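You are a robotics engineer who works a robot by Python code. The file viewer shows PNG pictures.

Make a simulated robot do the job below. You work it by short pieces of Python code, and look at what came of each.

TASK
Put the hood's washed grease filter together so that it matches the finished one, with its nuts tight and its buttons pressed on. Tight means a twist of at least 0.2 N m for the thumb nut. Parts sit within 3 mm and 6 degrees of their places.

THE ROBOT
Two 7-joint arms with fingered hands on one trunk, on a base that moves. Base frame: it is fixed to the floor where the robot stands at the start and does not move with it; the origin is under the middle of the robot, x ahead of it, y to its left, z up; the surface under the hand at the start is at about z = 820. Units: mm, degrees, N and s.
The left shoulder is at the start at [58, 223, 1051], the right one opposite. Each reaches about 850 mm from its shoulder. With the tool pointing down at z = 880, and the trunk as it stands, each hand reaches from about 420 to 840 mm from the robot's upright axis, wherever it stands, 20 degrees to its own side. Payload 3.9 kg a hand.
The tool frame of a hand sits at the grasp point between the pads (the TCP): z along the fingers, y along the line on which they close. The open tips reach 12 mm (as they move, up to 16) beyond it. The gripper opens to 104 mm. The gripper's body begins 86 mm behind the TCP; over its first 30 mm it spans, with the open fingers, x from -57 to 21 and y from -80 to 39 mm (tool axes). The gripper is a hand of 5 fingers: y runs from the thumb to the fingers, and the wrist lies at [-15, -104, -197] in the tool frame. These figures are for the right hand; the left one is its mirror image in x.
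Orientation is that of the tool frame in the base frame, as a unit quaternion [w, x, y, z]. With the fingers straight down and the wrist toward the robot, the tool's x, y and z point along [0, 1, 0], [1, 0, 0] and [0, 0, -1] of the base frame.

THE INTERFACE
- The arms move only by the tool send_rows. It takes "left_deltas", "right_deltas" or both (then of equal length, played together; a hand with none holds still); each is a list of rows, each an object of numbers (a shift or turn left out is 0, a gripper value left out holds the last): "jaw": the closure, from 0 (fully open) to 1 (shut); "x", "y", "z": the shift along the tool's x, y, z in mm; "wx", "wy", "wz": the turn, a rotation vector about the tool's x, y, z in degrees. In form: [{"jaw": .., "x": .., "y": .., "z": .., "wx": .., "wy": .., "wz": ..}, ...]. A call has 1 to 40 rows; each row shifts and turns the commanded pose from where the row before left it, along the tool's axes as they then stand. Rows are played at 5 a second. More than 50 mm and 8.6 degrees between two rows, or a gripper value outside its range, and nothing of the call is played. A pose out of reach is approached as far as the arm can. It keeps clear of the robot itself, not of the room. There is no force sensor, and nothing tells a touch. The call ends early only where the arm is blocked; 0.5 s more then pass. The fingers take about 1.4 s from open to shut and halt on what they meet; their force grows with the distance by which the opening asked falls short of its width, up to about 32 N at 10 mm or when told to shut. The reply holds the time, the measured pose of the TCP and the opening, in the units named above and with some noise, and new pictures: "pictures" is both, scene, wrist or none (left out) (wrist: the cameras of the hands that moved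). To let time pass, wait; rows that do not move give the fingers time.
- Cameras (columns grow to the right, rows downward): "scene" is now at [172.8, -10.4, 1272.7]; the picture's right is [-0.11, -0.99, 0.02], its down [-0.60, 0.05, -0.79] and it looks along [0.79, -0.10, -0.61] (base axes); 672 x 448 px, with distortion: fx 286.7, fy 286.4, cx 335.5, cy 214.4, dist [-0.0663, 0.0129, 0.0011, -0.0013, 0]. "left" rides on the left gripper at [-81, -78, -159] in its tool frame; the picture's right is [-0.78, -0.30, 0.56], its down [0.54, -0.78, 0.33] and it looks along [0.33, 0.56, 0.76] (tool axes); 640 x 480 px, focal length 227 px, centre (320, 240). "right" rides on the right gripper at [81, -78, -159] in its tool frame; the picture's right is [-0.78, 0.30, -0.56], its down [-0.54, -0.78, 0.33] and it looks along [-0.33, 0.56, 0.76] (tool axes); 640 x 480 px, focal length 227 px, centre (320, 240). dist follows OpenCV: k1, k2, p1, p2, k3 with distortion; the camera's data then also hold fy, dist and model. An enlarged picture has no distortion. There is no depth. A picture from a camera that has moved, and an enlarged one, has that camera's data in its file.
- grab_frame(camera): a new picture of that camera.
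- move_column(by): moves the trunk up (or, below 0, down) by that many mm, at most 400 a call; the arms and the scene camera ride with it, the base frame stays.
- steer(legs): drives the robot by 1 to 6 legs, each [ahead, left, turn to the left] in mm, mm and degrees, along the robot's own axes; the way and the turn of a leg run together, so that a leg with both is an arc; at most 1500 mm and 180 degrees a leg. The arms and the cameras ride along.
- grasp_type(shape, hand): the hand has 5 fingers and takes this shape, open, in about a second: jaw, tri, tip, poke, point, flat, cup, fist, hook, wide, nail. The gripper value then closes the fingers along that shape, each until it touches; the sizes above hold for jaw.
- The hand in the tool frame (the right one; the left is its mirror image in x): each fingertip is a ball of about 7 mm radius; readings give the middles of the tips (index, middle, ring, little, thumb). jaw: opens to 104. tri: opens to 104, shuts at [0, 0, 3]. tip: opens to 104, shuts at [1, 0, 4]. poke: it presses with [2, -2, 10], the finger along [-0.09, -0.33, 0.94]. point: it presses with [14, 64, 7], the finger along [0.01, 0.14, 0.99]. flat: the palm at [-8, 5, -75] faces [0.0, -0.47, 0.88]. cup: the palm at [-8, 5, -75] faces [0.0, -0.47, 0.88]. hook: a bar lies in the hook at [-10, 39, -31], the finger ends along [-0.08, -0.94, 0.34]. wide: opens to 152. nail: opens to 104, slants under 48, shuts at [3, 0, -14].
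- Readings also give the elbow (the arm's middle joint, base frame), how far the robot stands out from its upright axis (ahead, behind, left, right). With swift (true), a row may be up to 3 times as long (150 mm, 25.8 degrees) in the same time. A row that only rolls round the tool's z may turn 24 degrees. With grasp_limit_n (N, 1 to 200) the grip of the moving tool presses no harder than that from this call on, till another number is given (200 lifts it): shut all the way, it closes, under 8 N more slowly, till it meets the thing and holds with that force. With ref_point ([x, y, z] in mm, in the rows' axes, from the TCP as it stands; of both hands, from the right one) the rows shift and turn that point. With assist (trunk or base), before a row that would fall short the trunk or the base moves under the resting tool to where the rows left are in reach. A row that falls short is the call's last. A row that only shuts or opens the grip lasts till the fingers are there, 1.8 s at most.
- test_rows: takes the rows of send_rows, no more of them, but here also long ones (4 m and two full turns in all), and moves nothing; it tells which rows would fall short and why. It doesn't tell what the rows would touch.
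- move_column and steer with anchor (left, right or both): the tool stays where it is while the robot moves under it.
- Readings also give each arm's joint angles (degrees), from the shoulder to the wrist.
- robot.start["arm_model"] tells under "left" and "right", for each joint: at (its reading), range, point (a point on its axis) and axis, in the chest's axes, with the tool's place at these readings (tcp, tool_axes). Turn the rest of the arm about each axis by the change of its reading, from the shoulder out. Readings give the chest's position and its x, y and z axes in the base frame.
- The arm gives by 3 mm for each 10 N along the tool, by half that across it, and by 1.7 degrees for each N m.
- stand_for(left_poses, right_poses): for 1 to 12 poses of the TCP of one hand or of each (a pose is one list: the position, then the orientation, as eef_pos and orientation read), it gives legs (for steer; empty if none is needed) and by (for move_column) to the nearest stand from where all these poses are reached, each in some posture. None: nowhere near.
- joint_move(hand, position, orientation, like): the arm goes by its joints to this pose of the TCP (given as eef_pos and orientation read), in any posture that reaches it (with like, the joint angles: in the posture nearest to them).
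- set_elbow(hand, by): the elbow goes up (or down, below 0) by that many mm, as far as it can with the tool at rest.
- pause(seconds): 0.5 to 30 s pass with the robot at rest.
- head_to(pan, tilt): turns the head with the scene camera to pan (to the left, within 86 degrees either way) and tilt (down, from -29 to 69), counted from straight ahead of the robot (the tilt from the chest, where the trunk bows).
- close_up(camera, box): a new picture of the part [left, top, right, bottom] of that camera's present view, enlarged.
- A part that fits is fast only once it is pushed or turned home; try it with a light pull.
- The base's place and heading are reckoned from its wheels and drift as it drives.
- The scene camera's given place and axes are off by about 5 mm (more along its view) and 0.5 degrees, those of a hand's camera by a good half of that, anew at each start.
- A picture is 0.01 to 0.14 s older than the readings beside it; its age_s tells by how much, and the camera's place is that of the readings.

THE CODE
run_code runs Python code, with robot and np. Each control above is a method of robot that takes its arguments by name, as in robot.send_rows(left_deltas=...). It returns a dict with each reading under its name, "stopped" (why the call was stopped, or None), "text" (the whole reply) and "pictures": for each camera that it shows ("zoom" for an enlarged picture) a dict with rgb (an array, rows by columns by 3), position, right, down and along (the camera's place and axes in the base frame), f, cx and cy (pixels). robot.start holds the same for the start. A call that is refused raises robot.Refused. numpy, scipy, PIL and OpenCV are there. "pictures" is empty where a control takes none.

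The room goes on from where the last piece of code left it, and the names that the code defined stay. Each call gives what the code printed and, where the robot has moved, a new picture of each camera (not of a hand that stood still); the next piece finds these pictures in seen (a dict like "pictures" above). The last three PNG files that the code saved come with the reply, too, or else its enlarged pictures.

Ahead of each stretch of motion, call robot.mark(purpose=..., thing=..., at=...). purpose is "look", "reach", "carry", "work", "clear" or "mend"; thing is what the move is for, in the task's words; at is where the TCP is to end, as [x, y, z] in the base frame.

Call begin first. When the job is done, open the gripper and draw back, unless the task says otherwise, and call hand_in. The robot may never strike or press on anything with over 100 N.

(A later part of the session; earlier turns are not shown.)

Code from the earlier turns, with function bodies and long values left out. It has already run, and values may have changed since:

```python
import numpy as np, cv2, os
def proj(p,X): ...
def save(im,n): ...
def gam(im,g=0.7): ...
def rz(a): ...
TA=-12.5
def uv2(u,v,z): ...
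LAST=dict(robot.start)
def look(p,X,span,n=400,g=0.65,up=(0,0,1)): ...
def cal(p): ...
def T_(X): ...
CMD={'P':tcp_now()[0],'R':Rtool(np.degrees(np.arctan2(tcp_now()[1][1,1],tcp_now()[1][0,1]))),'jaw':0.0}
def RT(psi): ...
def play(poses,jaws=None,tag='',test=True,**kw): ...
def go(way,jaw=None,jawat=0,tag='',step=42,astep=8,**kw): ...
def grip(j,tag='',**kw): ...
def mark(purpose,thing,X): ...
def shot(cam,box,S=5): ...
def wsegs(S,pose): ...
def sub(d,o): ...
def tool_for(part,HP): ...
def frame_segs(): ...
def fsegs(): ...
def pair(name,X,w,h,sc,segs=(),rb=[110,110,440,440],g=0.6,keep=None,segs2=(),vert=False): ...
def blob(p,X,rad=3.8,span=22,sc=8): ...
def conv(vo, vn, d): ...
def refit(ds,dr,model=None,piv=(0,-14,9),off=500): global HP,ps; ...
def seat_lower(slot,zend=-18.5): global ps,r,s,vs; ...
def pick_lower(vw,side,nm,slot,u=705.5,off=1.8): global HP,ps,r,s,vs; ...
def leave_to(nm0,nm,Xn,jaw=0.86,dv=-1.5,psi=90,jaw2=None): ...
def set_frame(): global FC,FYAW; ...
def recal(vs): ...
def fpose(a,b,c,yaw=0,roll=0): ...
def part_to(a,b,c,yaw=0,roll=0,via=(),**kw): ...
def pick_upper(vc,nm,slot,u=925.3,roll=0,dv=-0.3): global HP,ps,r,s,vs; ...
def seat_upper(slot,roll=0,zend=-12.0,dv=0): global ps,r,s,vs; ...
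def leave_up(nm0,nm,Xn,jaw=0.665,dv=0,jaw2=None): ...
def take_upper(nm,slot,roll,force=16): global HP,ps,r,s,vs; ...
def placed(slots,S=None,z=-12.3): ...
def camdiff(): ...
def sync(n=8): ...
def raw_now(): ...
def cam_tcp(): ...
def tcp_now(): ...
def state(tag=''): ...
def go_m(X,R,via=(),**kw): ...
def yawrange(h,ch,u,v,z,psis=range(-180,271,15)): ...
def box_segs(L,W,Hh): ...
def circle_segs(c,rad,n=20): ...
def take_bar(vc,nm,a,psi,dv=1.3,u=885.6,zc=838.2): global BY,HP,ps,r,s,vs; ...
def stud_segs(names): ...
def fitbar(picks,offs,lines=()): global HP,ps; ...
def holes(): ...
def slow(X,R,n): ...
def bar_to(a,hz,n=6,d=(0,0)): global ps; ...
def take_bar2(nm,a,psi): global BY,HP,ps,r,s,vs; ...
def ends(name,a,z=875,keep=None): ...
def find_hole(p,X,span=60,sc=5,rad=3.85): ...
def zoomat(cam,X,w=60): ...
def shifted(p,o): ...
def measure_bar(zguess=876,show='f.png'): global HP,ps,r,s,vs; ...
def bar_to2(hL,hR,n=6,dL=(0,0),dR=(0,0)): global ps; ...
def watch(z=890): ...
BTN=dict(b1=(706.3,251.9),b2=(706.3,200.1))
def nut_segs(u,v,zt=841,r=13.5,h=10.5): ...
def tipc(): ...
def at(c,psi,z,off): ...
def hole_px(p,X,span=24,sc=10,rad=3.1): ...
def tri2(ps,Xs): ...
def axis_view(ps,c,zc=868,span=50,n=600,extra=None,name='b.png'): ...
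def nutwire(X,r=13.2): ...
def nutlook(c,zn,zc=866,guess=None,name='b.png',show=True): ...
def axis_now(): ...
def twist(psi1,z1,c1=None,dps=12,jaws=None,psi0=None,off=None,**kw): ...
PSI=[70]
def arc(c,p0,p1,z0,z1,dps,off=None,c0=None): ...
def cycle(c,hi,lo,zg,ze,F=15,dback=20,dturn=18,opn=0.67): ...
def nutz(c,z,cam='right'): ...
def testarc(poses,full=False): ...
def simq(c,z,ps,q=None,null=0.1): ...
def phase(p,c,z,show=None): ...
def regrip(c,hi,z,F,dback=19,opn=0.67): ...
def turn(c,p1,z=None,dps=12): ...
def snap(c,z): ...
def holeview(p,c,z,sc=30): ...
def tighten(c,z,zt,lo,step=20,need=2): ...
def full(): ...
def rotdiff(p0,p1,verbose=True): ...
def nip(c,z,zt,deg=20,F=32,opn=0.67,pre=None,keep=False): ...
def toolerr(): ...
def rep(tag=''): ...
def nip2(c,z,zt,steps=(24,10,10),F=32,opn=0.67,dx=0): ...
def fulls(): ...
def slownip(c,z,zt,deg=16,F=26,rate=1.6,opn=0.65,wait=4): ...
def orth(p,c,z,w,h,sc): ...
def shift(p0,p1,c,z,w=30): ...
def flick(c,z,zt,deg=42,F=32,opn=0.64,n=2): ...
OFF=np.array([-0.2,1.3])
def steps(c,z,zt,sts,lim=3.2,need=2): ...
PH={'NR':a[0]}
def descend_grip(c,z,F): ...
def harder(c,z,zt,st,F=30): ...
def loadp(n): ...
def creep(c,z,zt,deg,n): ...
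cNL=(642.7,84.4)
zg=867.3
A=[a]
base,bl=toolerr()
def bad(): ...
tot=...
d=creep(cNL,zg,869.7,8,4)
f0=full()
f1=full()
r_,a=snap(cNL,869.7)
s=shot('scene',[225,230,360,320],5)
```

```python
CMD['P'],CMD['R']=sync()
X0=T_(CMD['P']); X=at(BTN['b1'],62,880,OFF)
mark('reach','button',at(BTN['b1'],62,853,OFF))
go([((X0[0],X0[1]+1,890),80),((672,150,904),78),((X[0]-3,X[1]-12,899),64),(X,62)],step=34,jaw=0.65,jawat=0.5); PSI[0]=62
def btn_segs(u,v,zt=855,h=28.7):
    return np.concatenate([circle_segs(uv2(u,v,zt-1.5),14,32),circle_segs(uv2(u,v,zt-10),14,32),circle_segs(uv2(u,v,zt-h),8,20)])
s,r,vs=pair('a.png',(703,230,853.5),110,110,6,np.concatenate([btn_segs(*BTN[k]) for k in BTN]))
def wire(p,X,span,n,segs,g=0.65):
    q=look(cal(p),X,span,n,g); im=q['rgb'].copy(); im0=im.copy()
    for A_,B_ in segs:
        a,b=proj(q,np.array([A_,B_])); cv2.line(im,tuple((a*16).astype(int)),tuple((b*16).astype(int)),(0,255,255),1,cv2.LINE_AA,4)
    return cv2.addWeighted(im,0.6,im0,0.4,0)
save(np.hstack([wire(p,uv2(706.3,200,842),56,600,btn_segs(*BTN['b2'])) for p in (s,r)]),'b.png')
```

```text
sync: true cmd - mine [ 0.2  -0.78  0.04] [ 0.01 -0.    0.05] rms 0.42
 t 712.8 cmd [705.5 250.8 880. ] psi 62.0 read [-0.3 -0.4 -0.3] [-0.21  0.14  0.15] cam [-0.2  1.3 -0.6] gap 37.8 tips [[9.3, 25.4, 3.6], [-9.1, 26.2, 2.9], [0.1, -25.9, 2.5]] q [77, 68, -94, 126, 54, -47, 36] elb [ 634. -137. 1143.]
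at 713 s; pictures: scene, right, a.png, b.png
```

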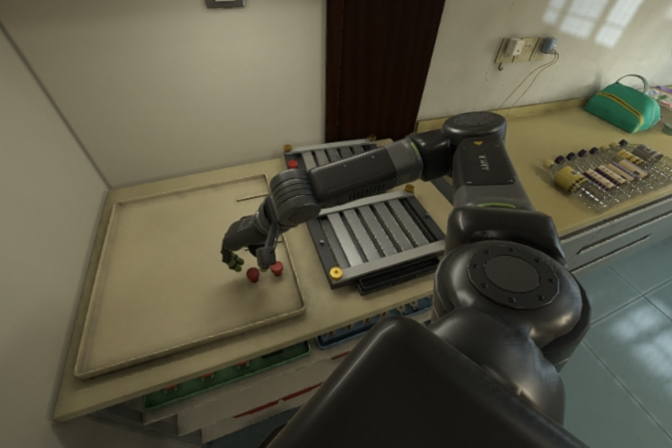

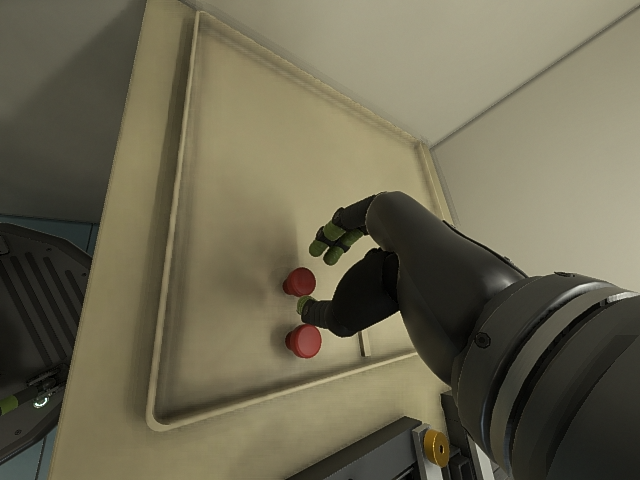

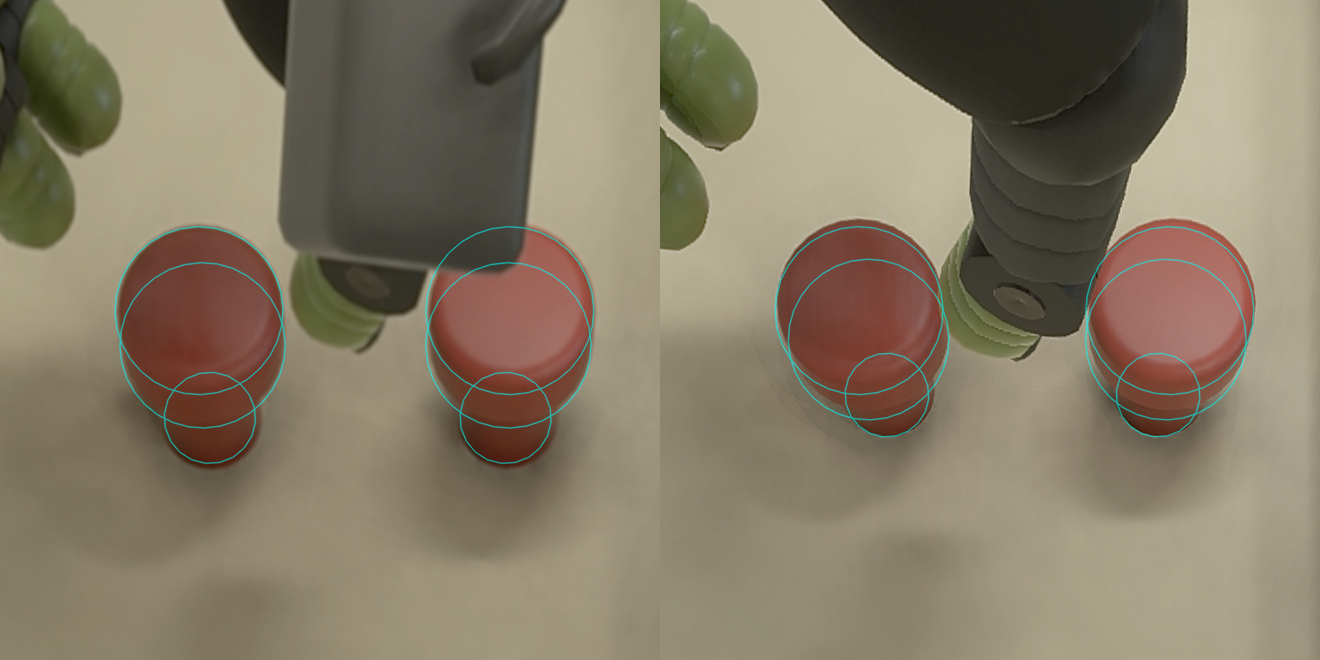

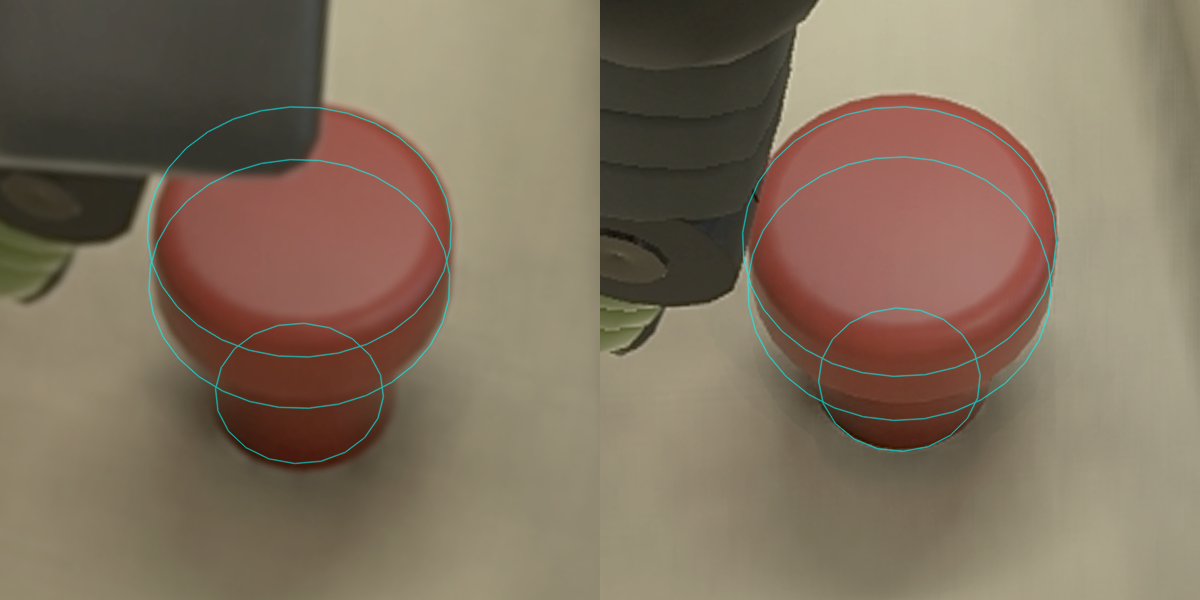

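```python
X=np.array(at((706.8,251.7),62,853.7,OFF))
slow(X,RT(62),4)
P,R=raw_now(); assert T_(P)[2]<856
grip(0.86,grasp_limit_n=12); print(tipc())
s=zoomat('scene',uv2(706.3,252,845),56); r=shot('right',[236,210,397,331],4)
save(np.hstack([wire(p,uv2(706.3,251.9,842),64,600,btn_segs(*BTN['b1'])) for p in (s,r)]),'b.png')
```

```text
t 713.9 cmd [706.  250.6 853.7] psi 62.0 read [-1.   1.1  0.6] [-0.1   0.13  0.15] cam [-0.3  1.  -0.8] gap 37.8 tips [[9.3, 25.4, 3.6], [-9.1, 26.2, 2.9], [0.1, -25.9, 2.5]] q [73, 67, -94, 124, 50, -44, 37] elb [ 640. -140. 1127.]
 t 715.4 cmd [706.  250.6 853.7] psi 62.0 read [-0.1 -0.  -0.5] [-0.11  0.02  0.15] cam [ 0.4  0.6 -0.8] gap 21.4 tips [[9.5, 17.0, 3.5], [-8.0, 18.1, 4.3], [-0.1, -18.2, 2.3]] q [73, 67, -94, 124, 50, -44, 37] elb [ 644. -139. 1129.]
(array([-0.30505618,  0.76501532]), np.float64(18.966123857850814), np.float64(3.3666666666666667))
at 715 s; pictures: scene, right, b.png
```

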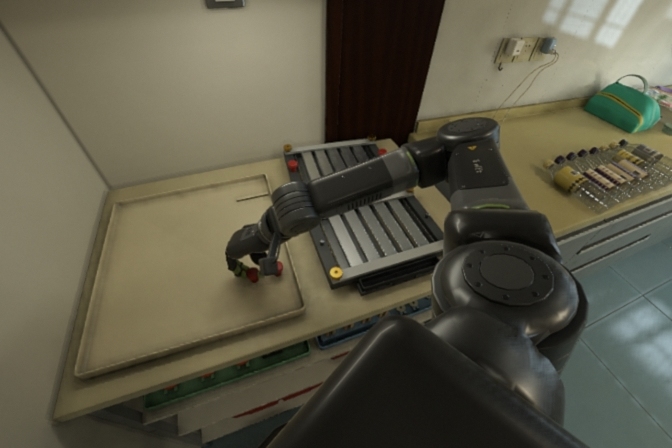

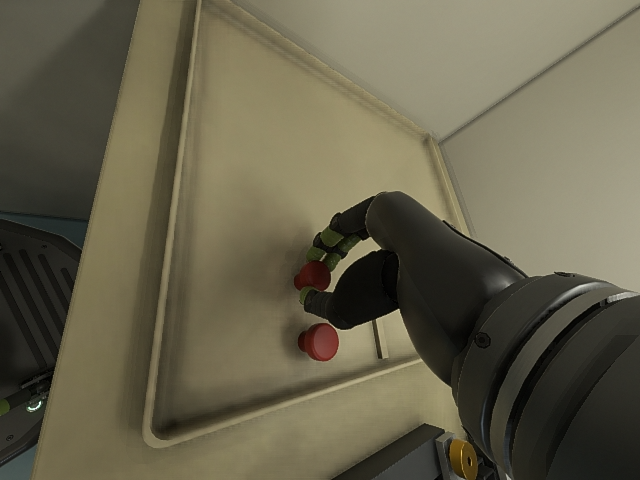

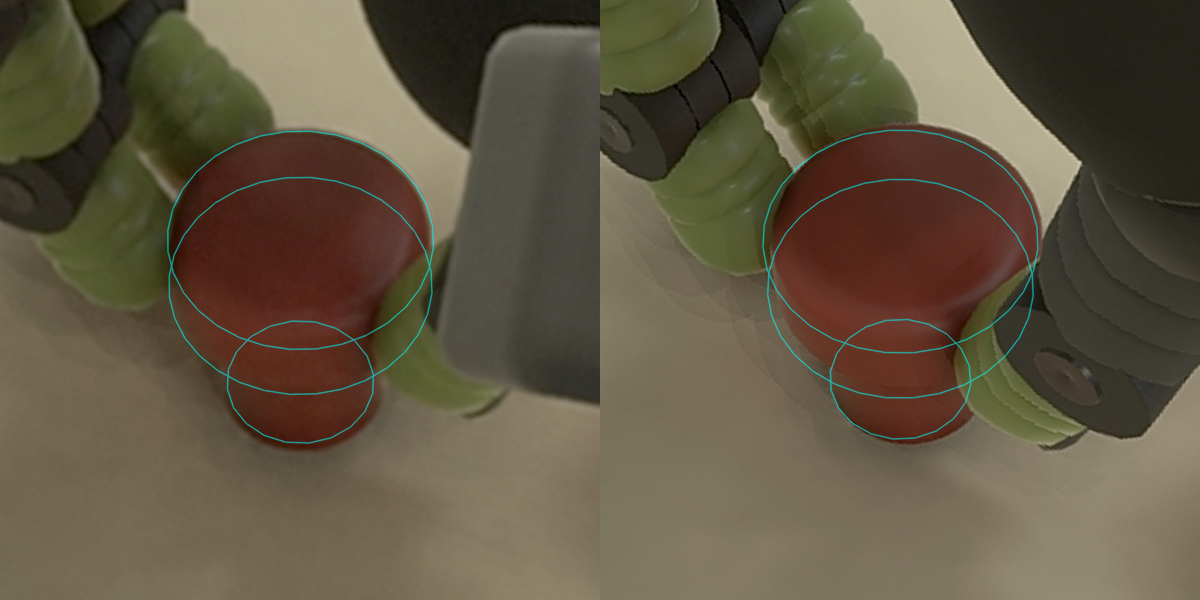

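```python
cPR=(741.3,-207.8); X0=T_(CMD['P']); Y=at(cPR,70,894,OFF)
mark('carry','button',at(cPR,70,871,OFF))
go([((X0[0],X0[1],882),62),((712,205,915),63),((Y[0]-2,Y[1]+36,914),69),(Y,70)],step=40); PSI[0]=70
def peg_segs(c): return np.concatenate([circle_segs(uv2(c[0],c[1],858),5,20),circle_segs(uv2(c[0],c[1],844.4),5,20)])
def btnlook(c,zt,zc=866,span=64):
    s=zoomat('scene',uv2(c[0],c[1],zc),56); r=shot('right',[226,215,387,336],4)
    segs=np.concatenate([btn_segs(c[0],c[1],zt)[32:],btn_segs(c[0],c[1],zt)[:32],peg_segs(c)]); 
    save(np.hstack([wire(p,uv2(c[0],c[1],zc),span,640,segs,0.55) for p in (s,r)]),'b.png'); return s,r
s,r=btnlook(cPR,895,870,70)
```

```text
t 718.9 cmd [ 740.7 -209.   894. ] psi 70.0 read [ 1.2  0.7 -1.6] [ 0.46 -0.03  0.09] cam [ 1.7  0.3 -0.8] gap 20.1 tips [[8.9, 16.9, 4.6], [-9.1, 17.2, 3.4], [-0.1, -18.2, 2.3]] q [90, 112, -106, 80, 133, -68, -88] elb [ 435. -265. 1176.]
at 719 s; pictures: scene, right, b.png
```

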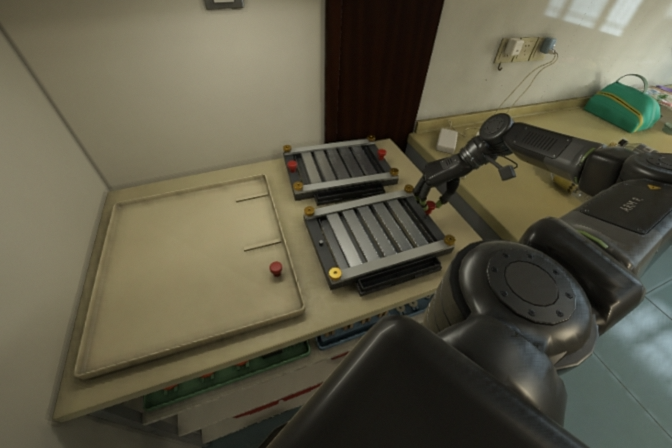

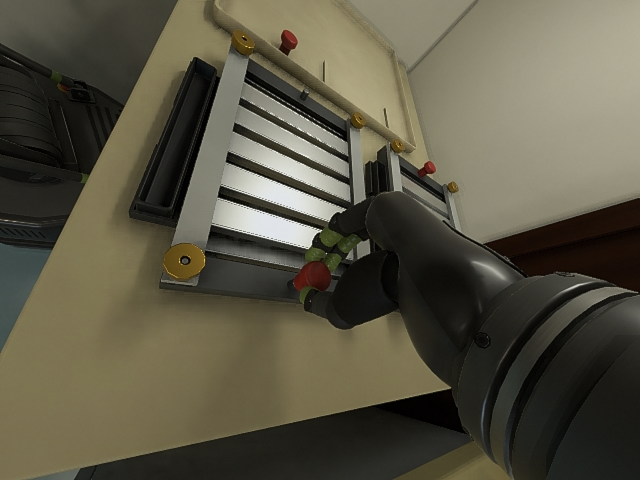

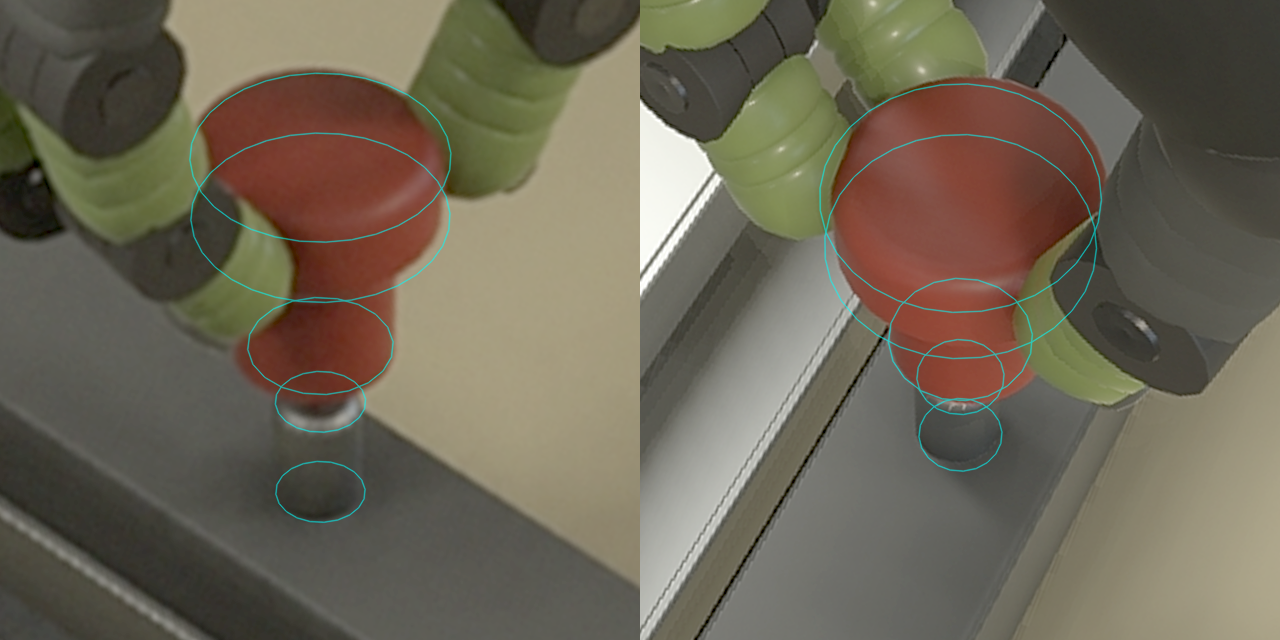

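```python
X=T_(CMD['P'])+[0,0.6,0]
play([(rz(TA)@(X-[0,0,k]),RT(70)) for k in (2.5,5.5,7.2)])
s,r=btnlook(cPR,888,866,70)
```

```text
t 719.9 cmd [ 740.7 -208.4  886.8] psi 70.0 read [ 0.7 -1.1  0.1] [ 0.12  0.11 -0.02] cam [ 0.3  0.8 -0.5] gap 20.0 tips [[8.9, 16.9, 4.6], [-9.1, 17.2, 3.4], [-0.3, -17.8, 3.2]] q [91, 112, -107, 80, 133, -67, -89] elb [ 435. -267. 1177.]
at 720 s; pictures: scene, right, b.png
```

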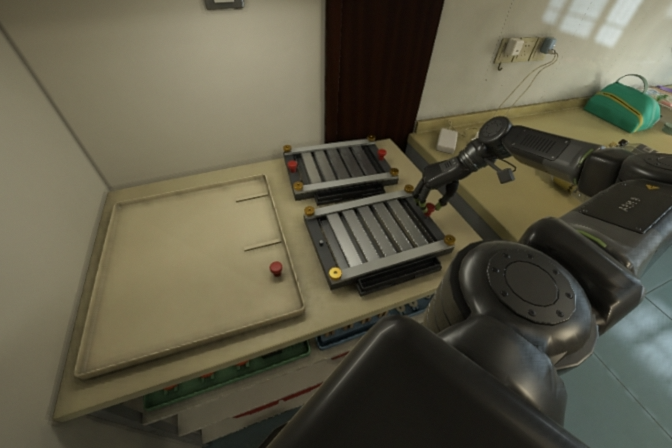

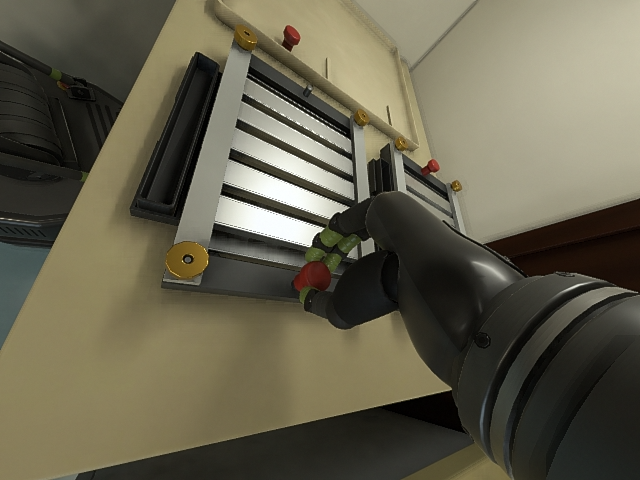

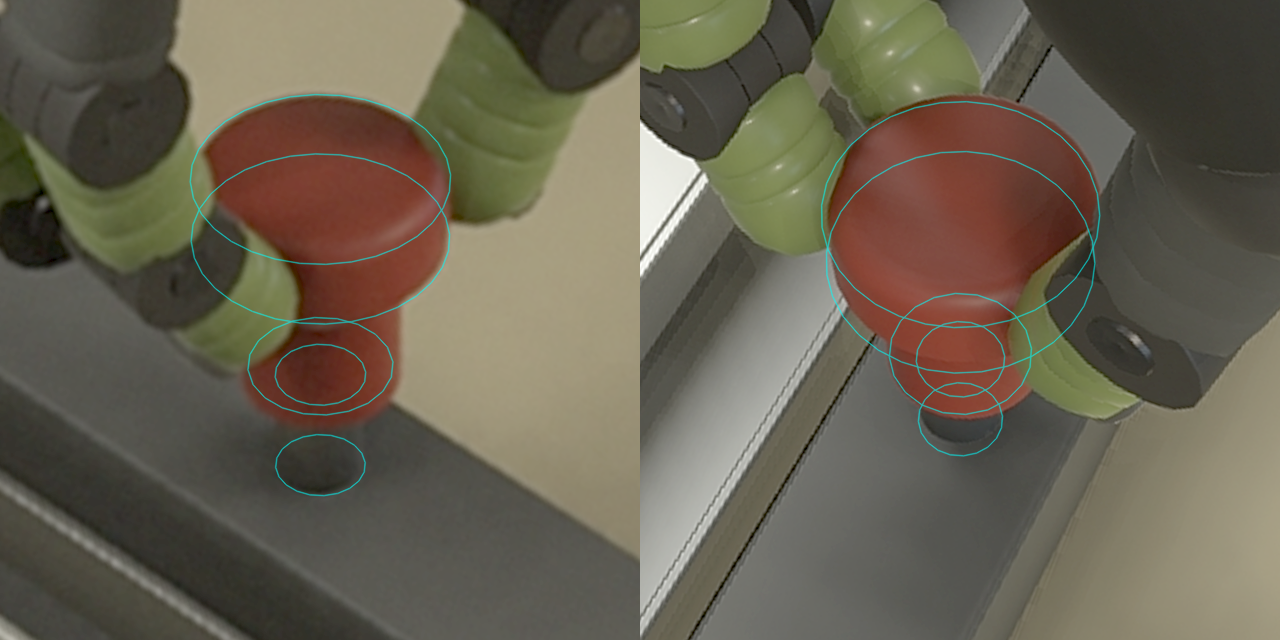

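```python
X=T_(CMD['P'])+[0.15,0.15,0]
play([(rz(TA)@(X-[0,0,k]),RT(70)) for k in (1.5,3,4.5,6)]); rep()
s,r=btnlook(cPR,882,862,70)
```

```text
t 721.0 cmd [ 740.8 -208.2  880.8] psi 70.0 read [-1.2  1.   0. ] [ 0.13  0.22 -0.02] cam [0.  1.3 1.8] gap 20.4 tips [[8.1, 16.5, 3.7], [-9.1, 17.2, 3.4], [0.3, -17.1, 2.9]] q [91, 112, -108, 80, 133, -66, -89] elb [ 437. -265. 1176.]
    psi 70 tool shift [ 1.   0.9 -0.9] lag 0.05 tips [8.1, 16.5] [-9.1, 17.2] [0.3, -17.1]
at 721 s; pictures: scene, right, b.png
```

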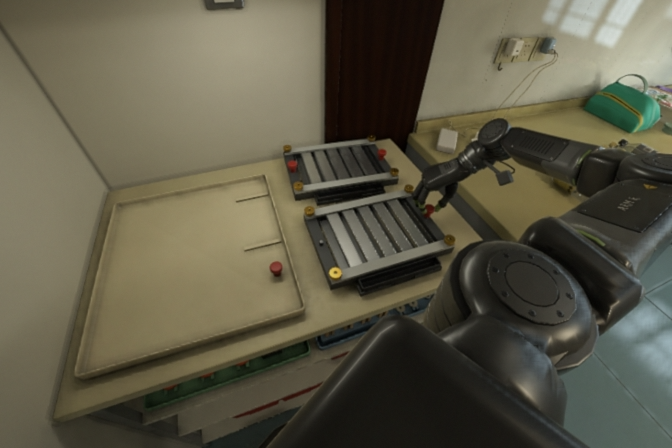

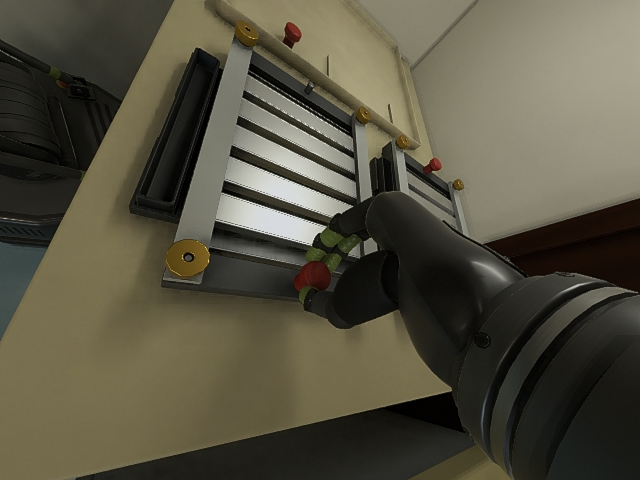

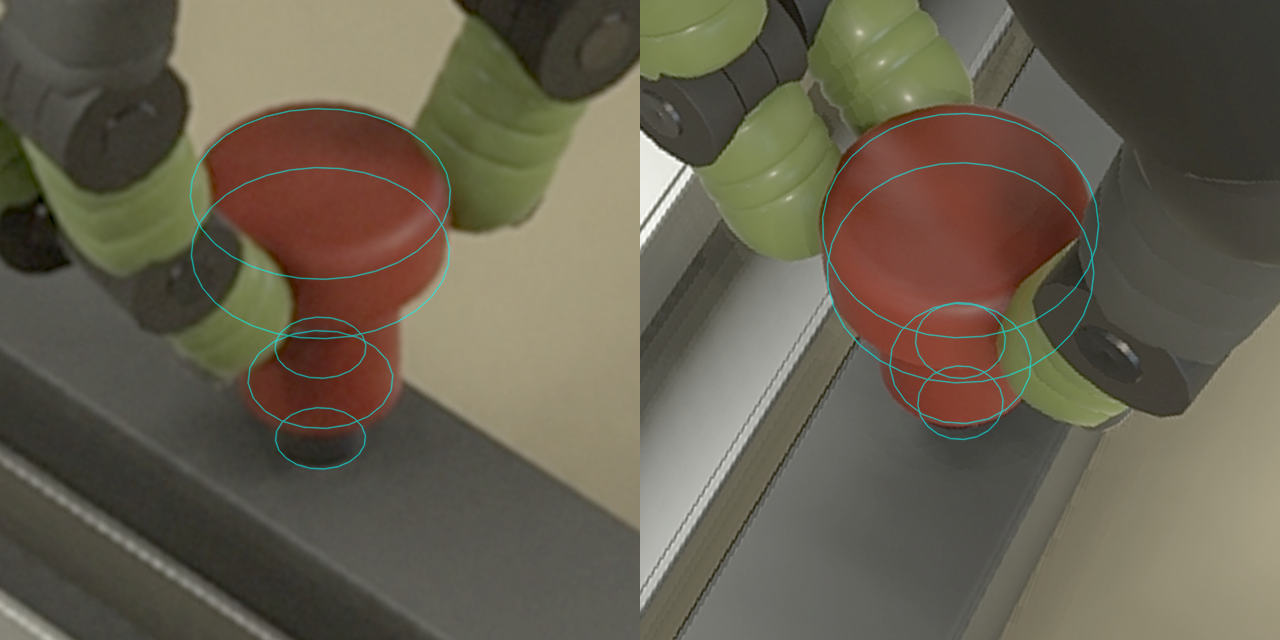

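```python
mark('work','button',at(cPR,70,871,OFF))
X=T_(CMD['P'])
play([(rz(TA)@(X-[0,0,k]),RT(70)) for k in (2,4,6,7.5,9)]); rep()
s,r=btnlook(cPR,873.1,858,70)
```

```text
t 722.4 cmd [ 740.8 -208.2  871.8] psi 70.0 read [0.1 0.2 1.5] [ 0.12  0.11 -0.02] cam [-0.9  0.5  2. ] gap 20.4 tips [[9.6, 16.0, 4.4], [-9.1, 17.2, 3.4], [0.3, -17.1, 2.9]] q [91, 112, -110, 79, 134, -65, -91] elb [ 442. -266. 1170.]
    psi 70 tool shift [ 0.5  0.2 -1.7] lag 0.08 tips [9.6, 16.0] [-9.1, 17.2] [0.3, -17.1]
at 722 s; pictures: scene, right, b.png
```

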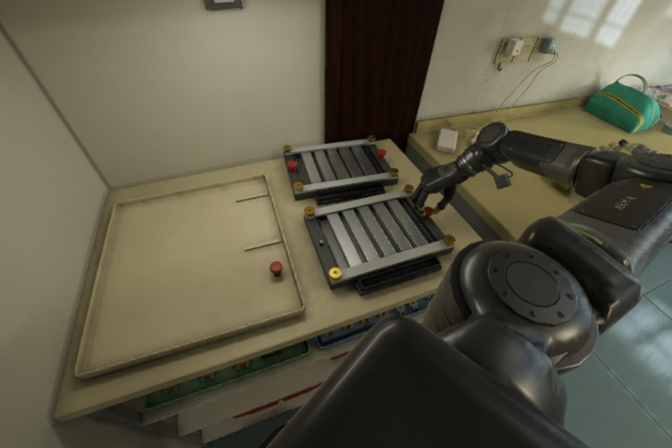

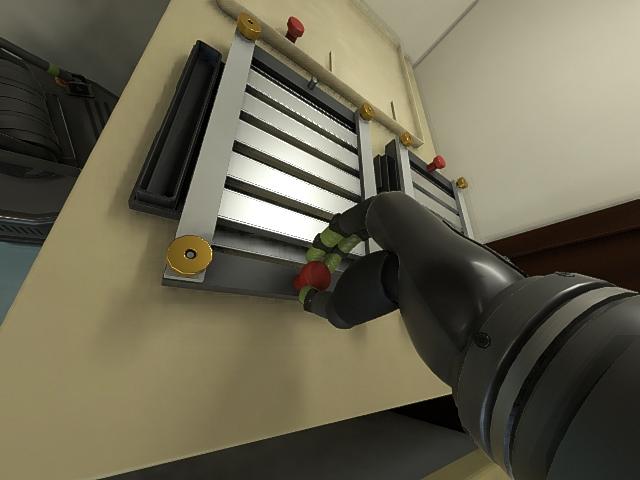

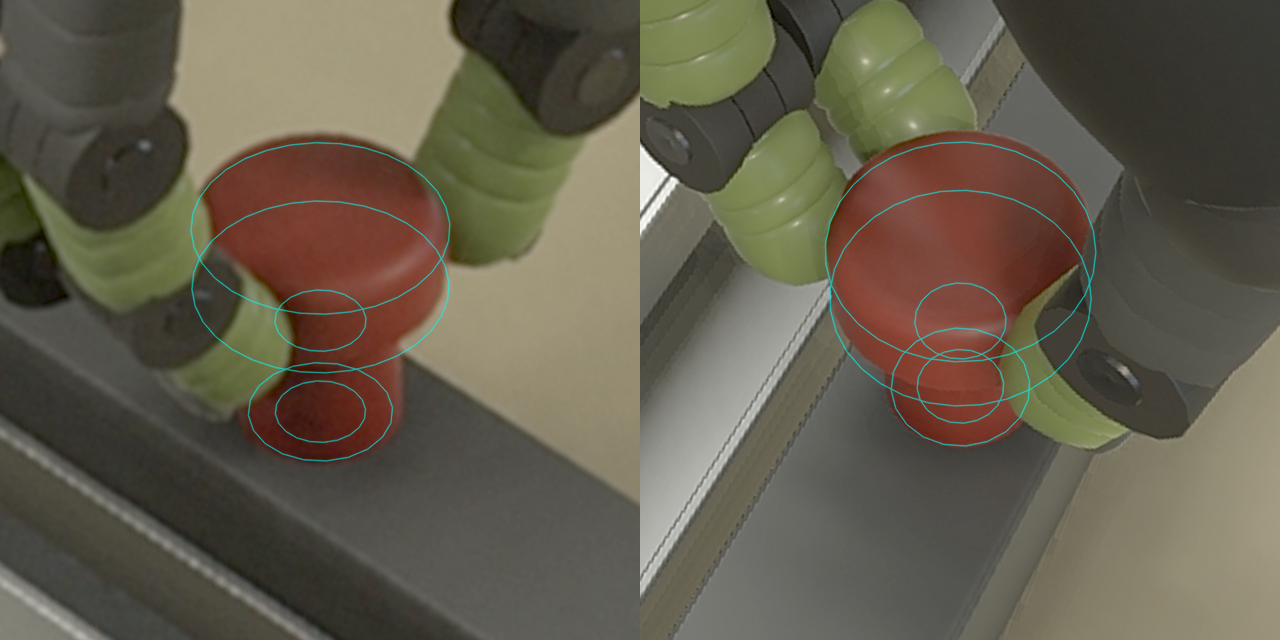

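```python
s0,r0=s,r
X=T_(CMD['P'])
play([(rz(TA)@(X-[0,0,k]),RT(70)) for k in (1.5,3,4.5,4.5)],[0.88,None,None,None],grasp_limit_n=18); rep()
s,r=btnlook(cPR,873.1,858,70)
```

```text
t 723.3 cmd [ 740.8 -208.2  867.3] psi 70.0 read [0.6 0.4 4.5] [ 0.45 -0.14  0.09] cam [0.3 2.  4.8] gap 19.8 tips [[9.6, 16.0, 4.4], [-9.1, 17.2, 3.4], [0.3, -17.1, 2.9]] q [91, 111, -110, 79, 135, -65, -91] elb [ 442. -265. 1177.]
    psi 70 tool shift [-0.   1.3 -4.6] lag 0.09 tips [9.6, 16.0] [-9.1, 17.2] [0.3, -17.1]
at 723 s; pictures: scene, b.png
```

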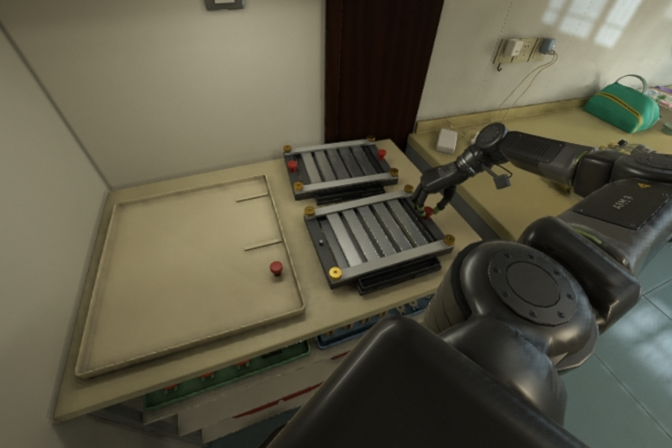

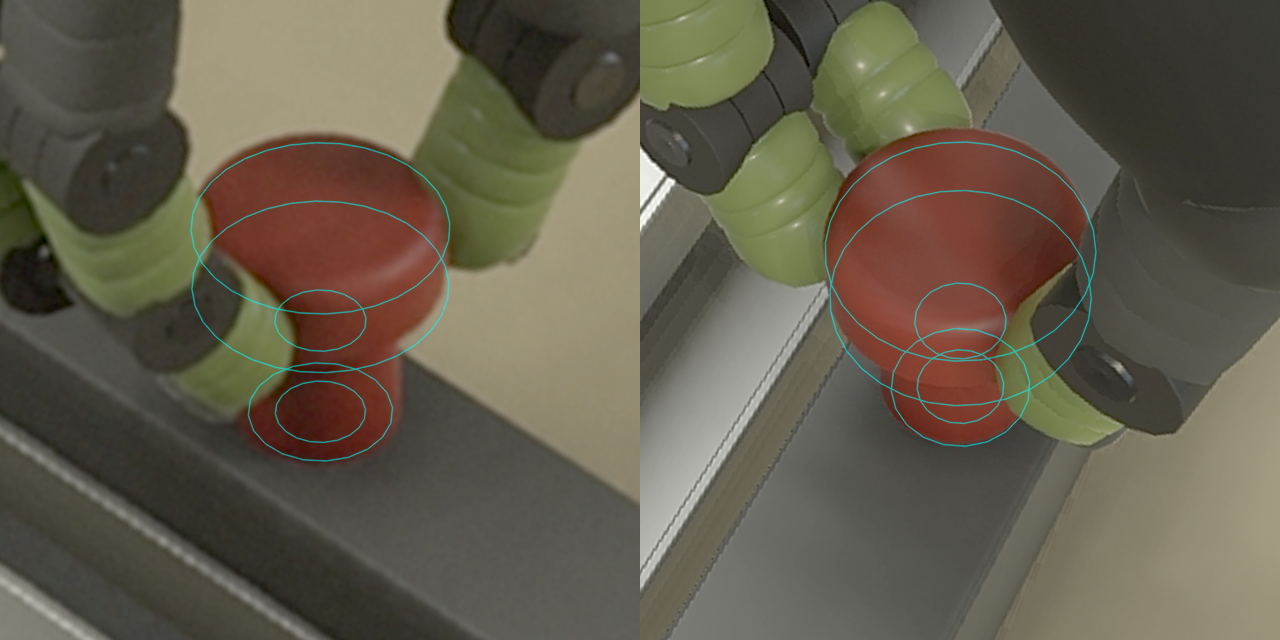

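```python
sf=shot('scene',[240,130,352,205],6)
g=robot.grab_frame(camera='scene')['pictures']['scene']
# the finished filter's left button: place from the stem's foot
def onplane(p,px,z):
    p=cal(p); o=np.asarray(p['position']); 
    from scipy.optimize import least_squares
    f=lambda x: proj(p,np.array([np.r_[x,z]]))[0]-px
    return np.r_[least_squares(f,o[:2]+[400,-100]).x,z]
R=sf['rgb'].astype(int); m=(R[...,0]>1.7*R[...,1])&(R[...,0]>1.7*R[...,2])&(R[...,0]>40); m[:,450:]=False; m[:120]=False
ys,xs=np.nonzero(m); print(xs.min(),xs.max(),ys.min(),ys.max())
yb=ys.max(); foot=onplane(sf,np.array([xs[ys>yb-2].mean(),yb+0.5]),844.4); o=np.asarray(cal(sf)['position']); d=(foot-o)[:2]; d/=np.linalg.norm(d); cF=T_(foot+np.r_[d*8.7,0]); print(cF)
im1=wire(sf,uv2(cF[0],cF[1],858),70,640,np.concatenate([btn_segs(cF[0],cF[1],873.1)]),0.55)
R=s['rgb'].astype(int); m=(R[...,0]>1.6*R[...,1])&(R[...,0]>1.6*R[...,2])&(R[...,0]>20); c0=proj(cal(s),np.array([uv2(*cPR,850)]))[0]
Y,Xg=np.mgrid[:m.shape[0],:m.shape[1]]; m&=(np.hypot(Xg-c0[0],Y-c0[1])<50); ys,xs=np.nonzero(m)
im2=wire(s,uv2(*cPR,858),70,640,btn_segs(*cPR,873.1),0.45)
save(np.hstack([im1,im2]),'a.png')
```

```text
285 341 183 255
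[1039.97165503   79.57258044  844.4       ]
at 723 s; pictures: a.png
```

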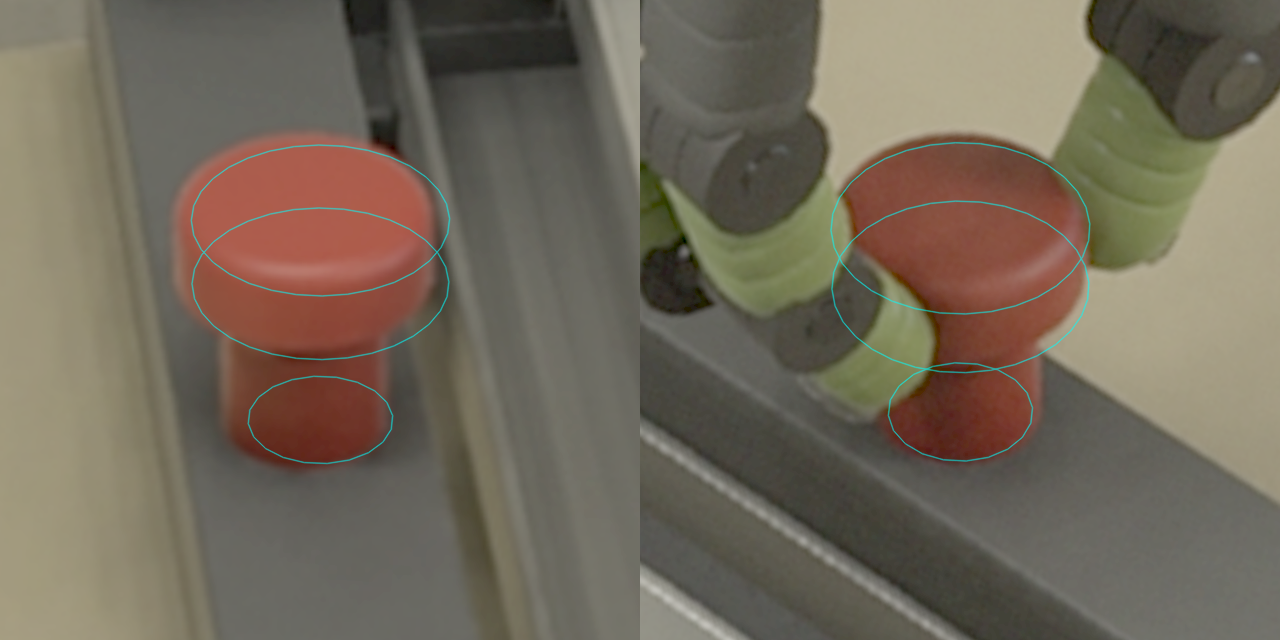

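```python
s1=s
X=T_(CMD['P'])
play([(rz(TA)@np.array([X[0],X[1],zz]),RT(70)) for zz in (870,872.5,874.3,874.3)]); rep()
s,r=btnlook(cPR,873.1,858,70)
```

```text
t 724.2 cmd [ 740.8 -208.2  874.3] psi 70.0 read [ 0.   0.7 -2.8] [0.36 0.21 0.09] cam [ 0.6  1.  -1.2] gap 19.2 tips [[9.6, 16.0, 4.4], [-9.6, 17.7, 3.8], [0.3, -17.1, 2.9]] q [91, 111, -110, 79, 134, -65, -91] elb [ 442. -266. 1175.]
    psi 70 tool shift [-0.   0.9  2. ] lag 0.2 tips [9.6, 16.0] [-9.6, 17.7] [0.3, -17.1]
at 724 s; pictures: scene, b.png
```

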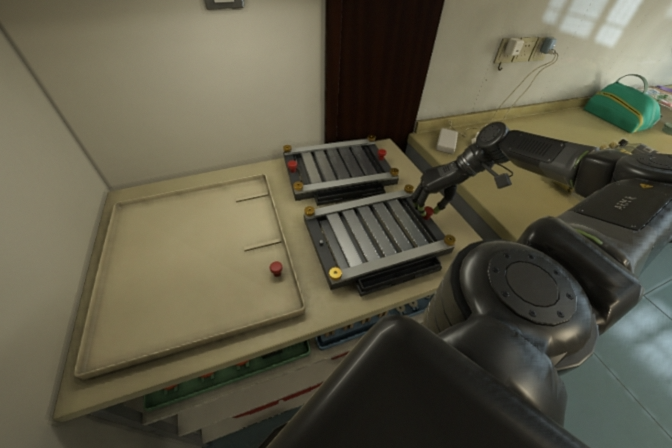

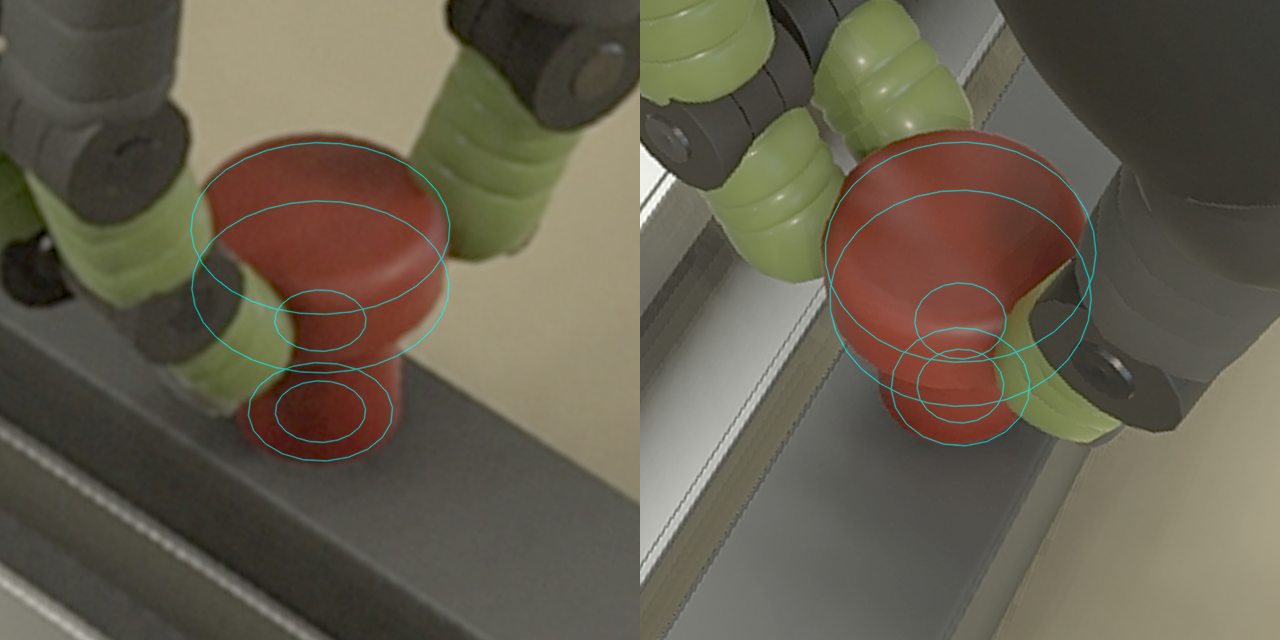

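```python
mark('clear','button',at(cPR,70,898,OFF))
X=T_(CMD['P'])
play([(rz(TA)@np.array([X[0],X[1],872.5]),RT(70))]*2,[None,0.64],tag=None)
CMD['P'],CMD['R']=sync()
Y=at((706.6,200.0),70,880,OFF)
mark('reach','button',at((706.6,200.0),70,853.7,OFF))
go([((X[0],X[1]+1,897),70),((736,-150,910),70),((Y[0]+2,Y[1]-22,902),70),(Y,70)],step=42)
s=zoomat('scene',uv2(706.3,200,845),56); r=shot('right',[226,215,387,336],4)
save(np.hstack([wire(p,uv2(706.3,200.1,842),64,600,btn_segs(*BTN['b2'])) for p in (s,r)]),'b.png')
```

```text
sync: true cmd - mine [-0.33  0.21  0.08] [ 0.   -0.01  0.01] rms 0.59
 t 728.9 cmd [706.  198.8 880. ] psi 70.0 read [-1.5  2.6 -0.1] [ 0.12  0.11 -0.02] cam [-1.   1.8  1.4] gap 38.5 tips [[9.0, 25.8, 3.2], [-9.2, 26.1, 4.6], [0.2, -26.8, 2.4]] q [74, 78, -93, 126, 68, -40, 12] elb [ 605. -184. 1155.]
at 729 s; pictures: scene, right, b.png
```

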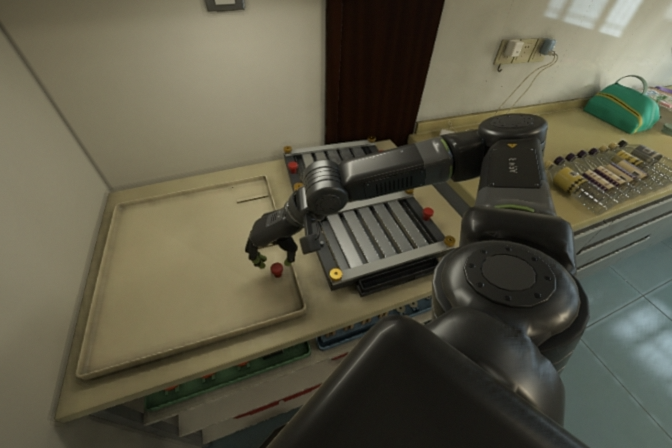

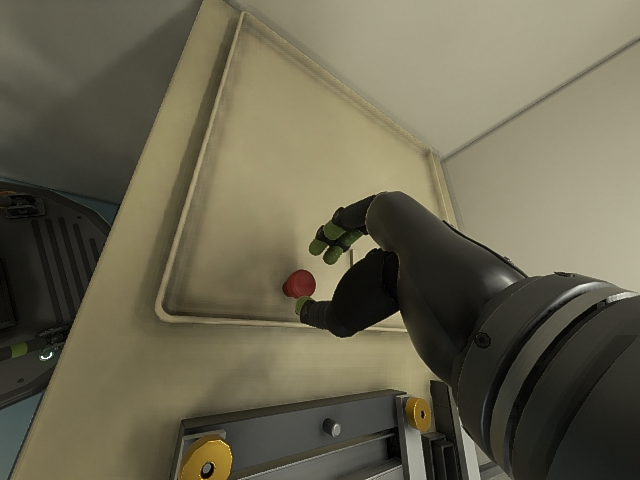

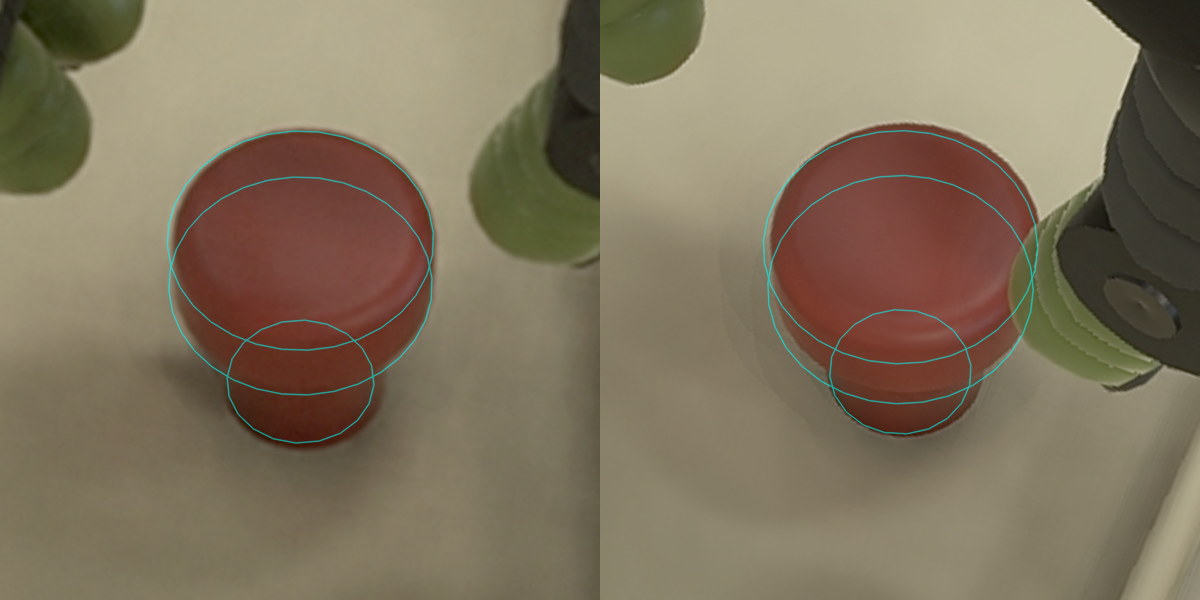

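```python
X=np.array(at((706.9,199.3),70,853.5,OFF))
slow(X,RT(70),4)
P,R=raw_now(); assert T_(P)[2]<856
grip(0.86,grasp_limit_n=12); print(tipc()); assert 17<LAST['right_finger_gap']<27
cPL=(740.9,84.3); Y=at(cPL,70,894,OFF)
mark('carry','button',at(cPL,70,871,OFF))
go([((X[0],X[1],880),70),((716,165,903),70),((Y[0]-5,Y[1]+16,905),70),(Y,70)],step=32)
s,r=btnlook(cPL,895,870,70)
```

```text
t 730.1 cmd [706.3 198.1 853.5] psi 70.0 read [0.1 0.1 0.2] [ 0.12  0.11 -0.02] cam [ 0.7  1.4 -0. ] gap 38.5 tips [[9.0, 25.8, 3.2], [-9.2, 26.1, 4.6], [0.2, -26.8, 2.4]] q [71, 77, -94, 124, 64, -36, 12] elb [ 606. -178. 1147.]
 t 731.2 cmd [706.3 198.1 853.5] psi 70.0 read [0.1 0.4 0.5] [ 0.12  0.11 -0.02] cam [0.8 1.7 0.2] gap 19.6 tips [[9.3, 15.7, 3.8], [-8.9, 16.7, 4.0], [0.5, -17.2, 3.0]] q [71, 77, -94, 124, 64, -36, 12] elb [ 606. -178. 1147.]
(array([-0.64975641,  0.73443333]), np.float64(17.971250332577707), np.float64(3.6))
 t 732.9 cmd [740.3  83.1 894. ] psi 70.0 read [-0.3 -1.5 -0.1] [0.24 0.1  0.09] cam [ 0.3 -1.7 -0.1] gap 19.4 tips [[9.3, 15.7, 3.8], [-8.9, 16.7, 4.0], [-0.8, -17.7, 4.0]] q [74, 96, -90, 118, 100, -39, -28] elb [ 527. -236. 1182.]
at 733 s; pictures: scene, right, b.png
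```

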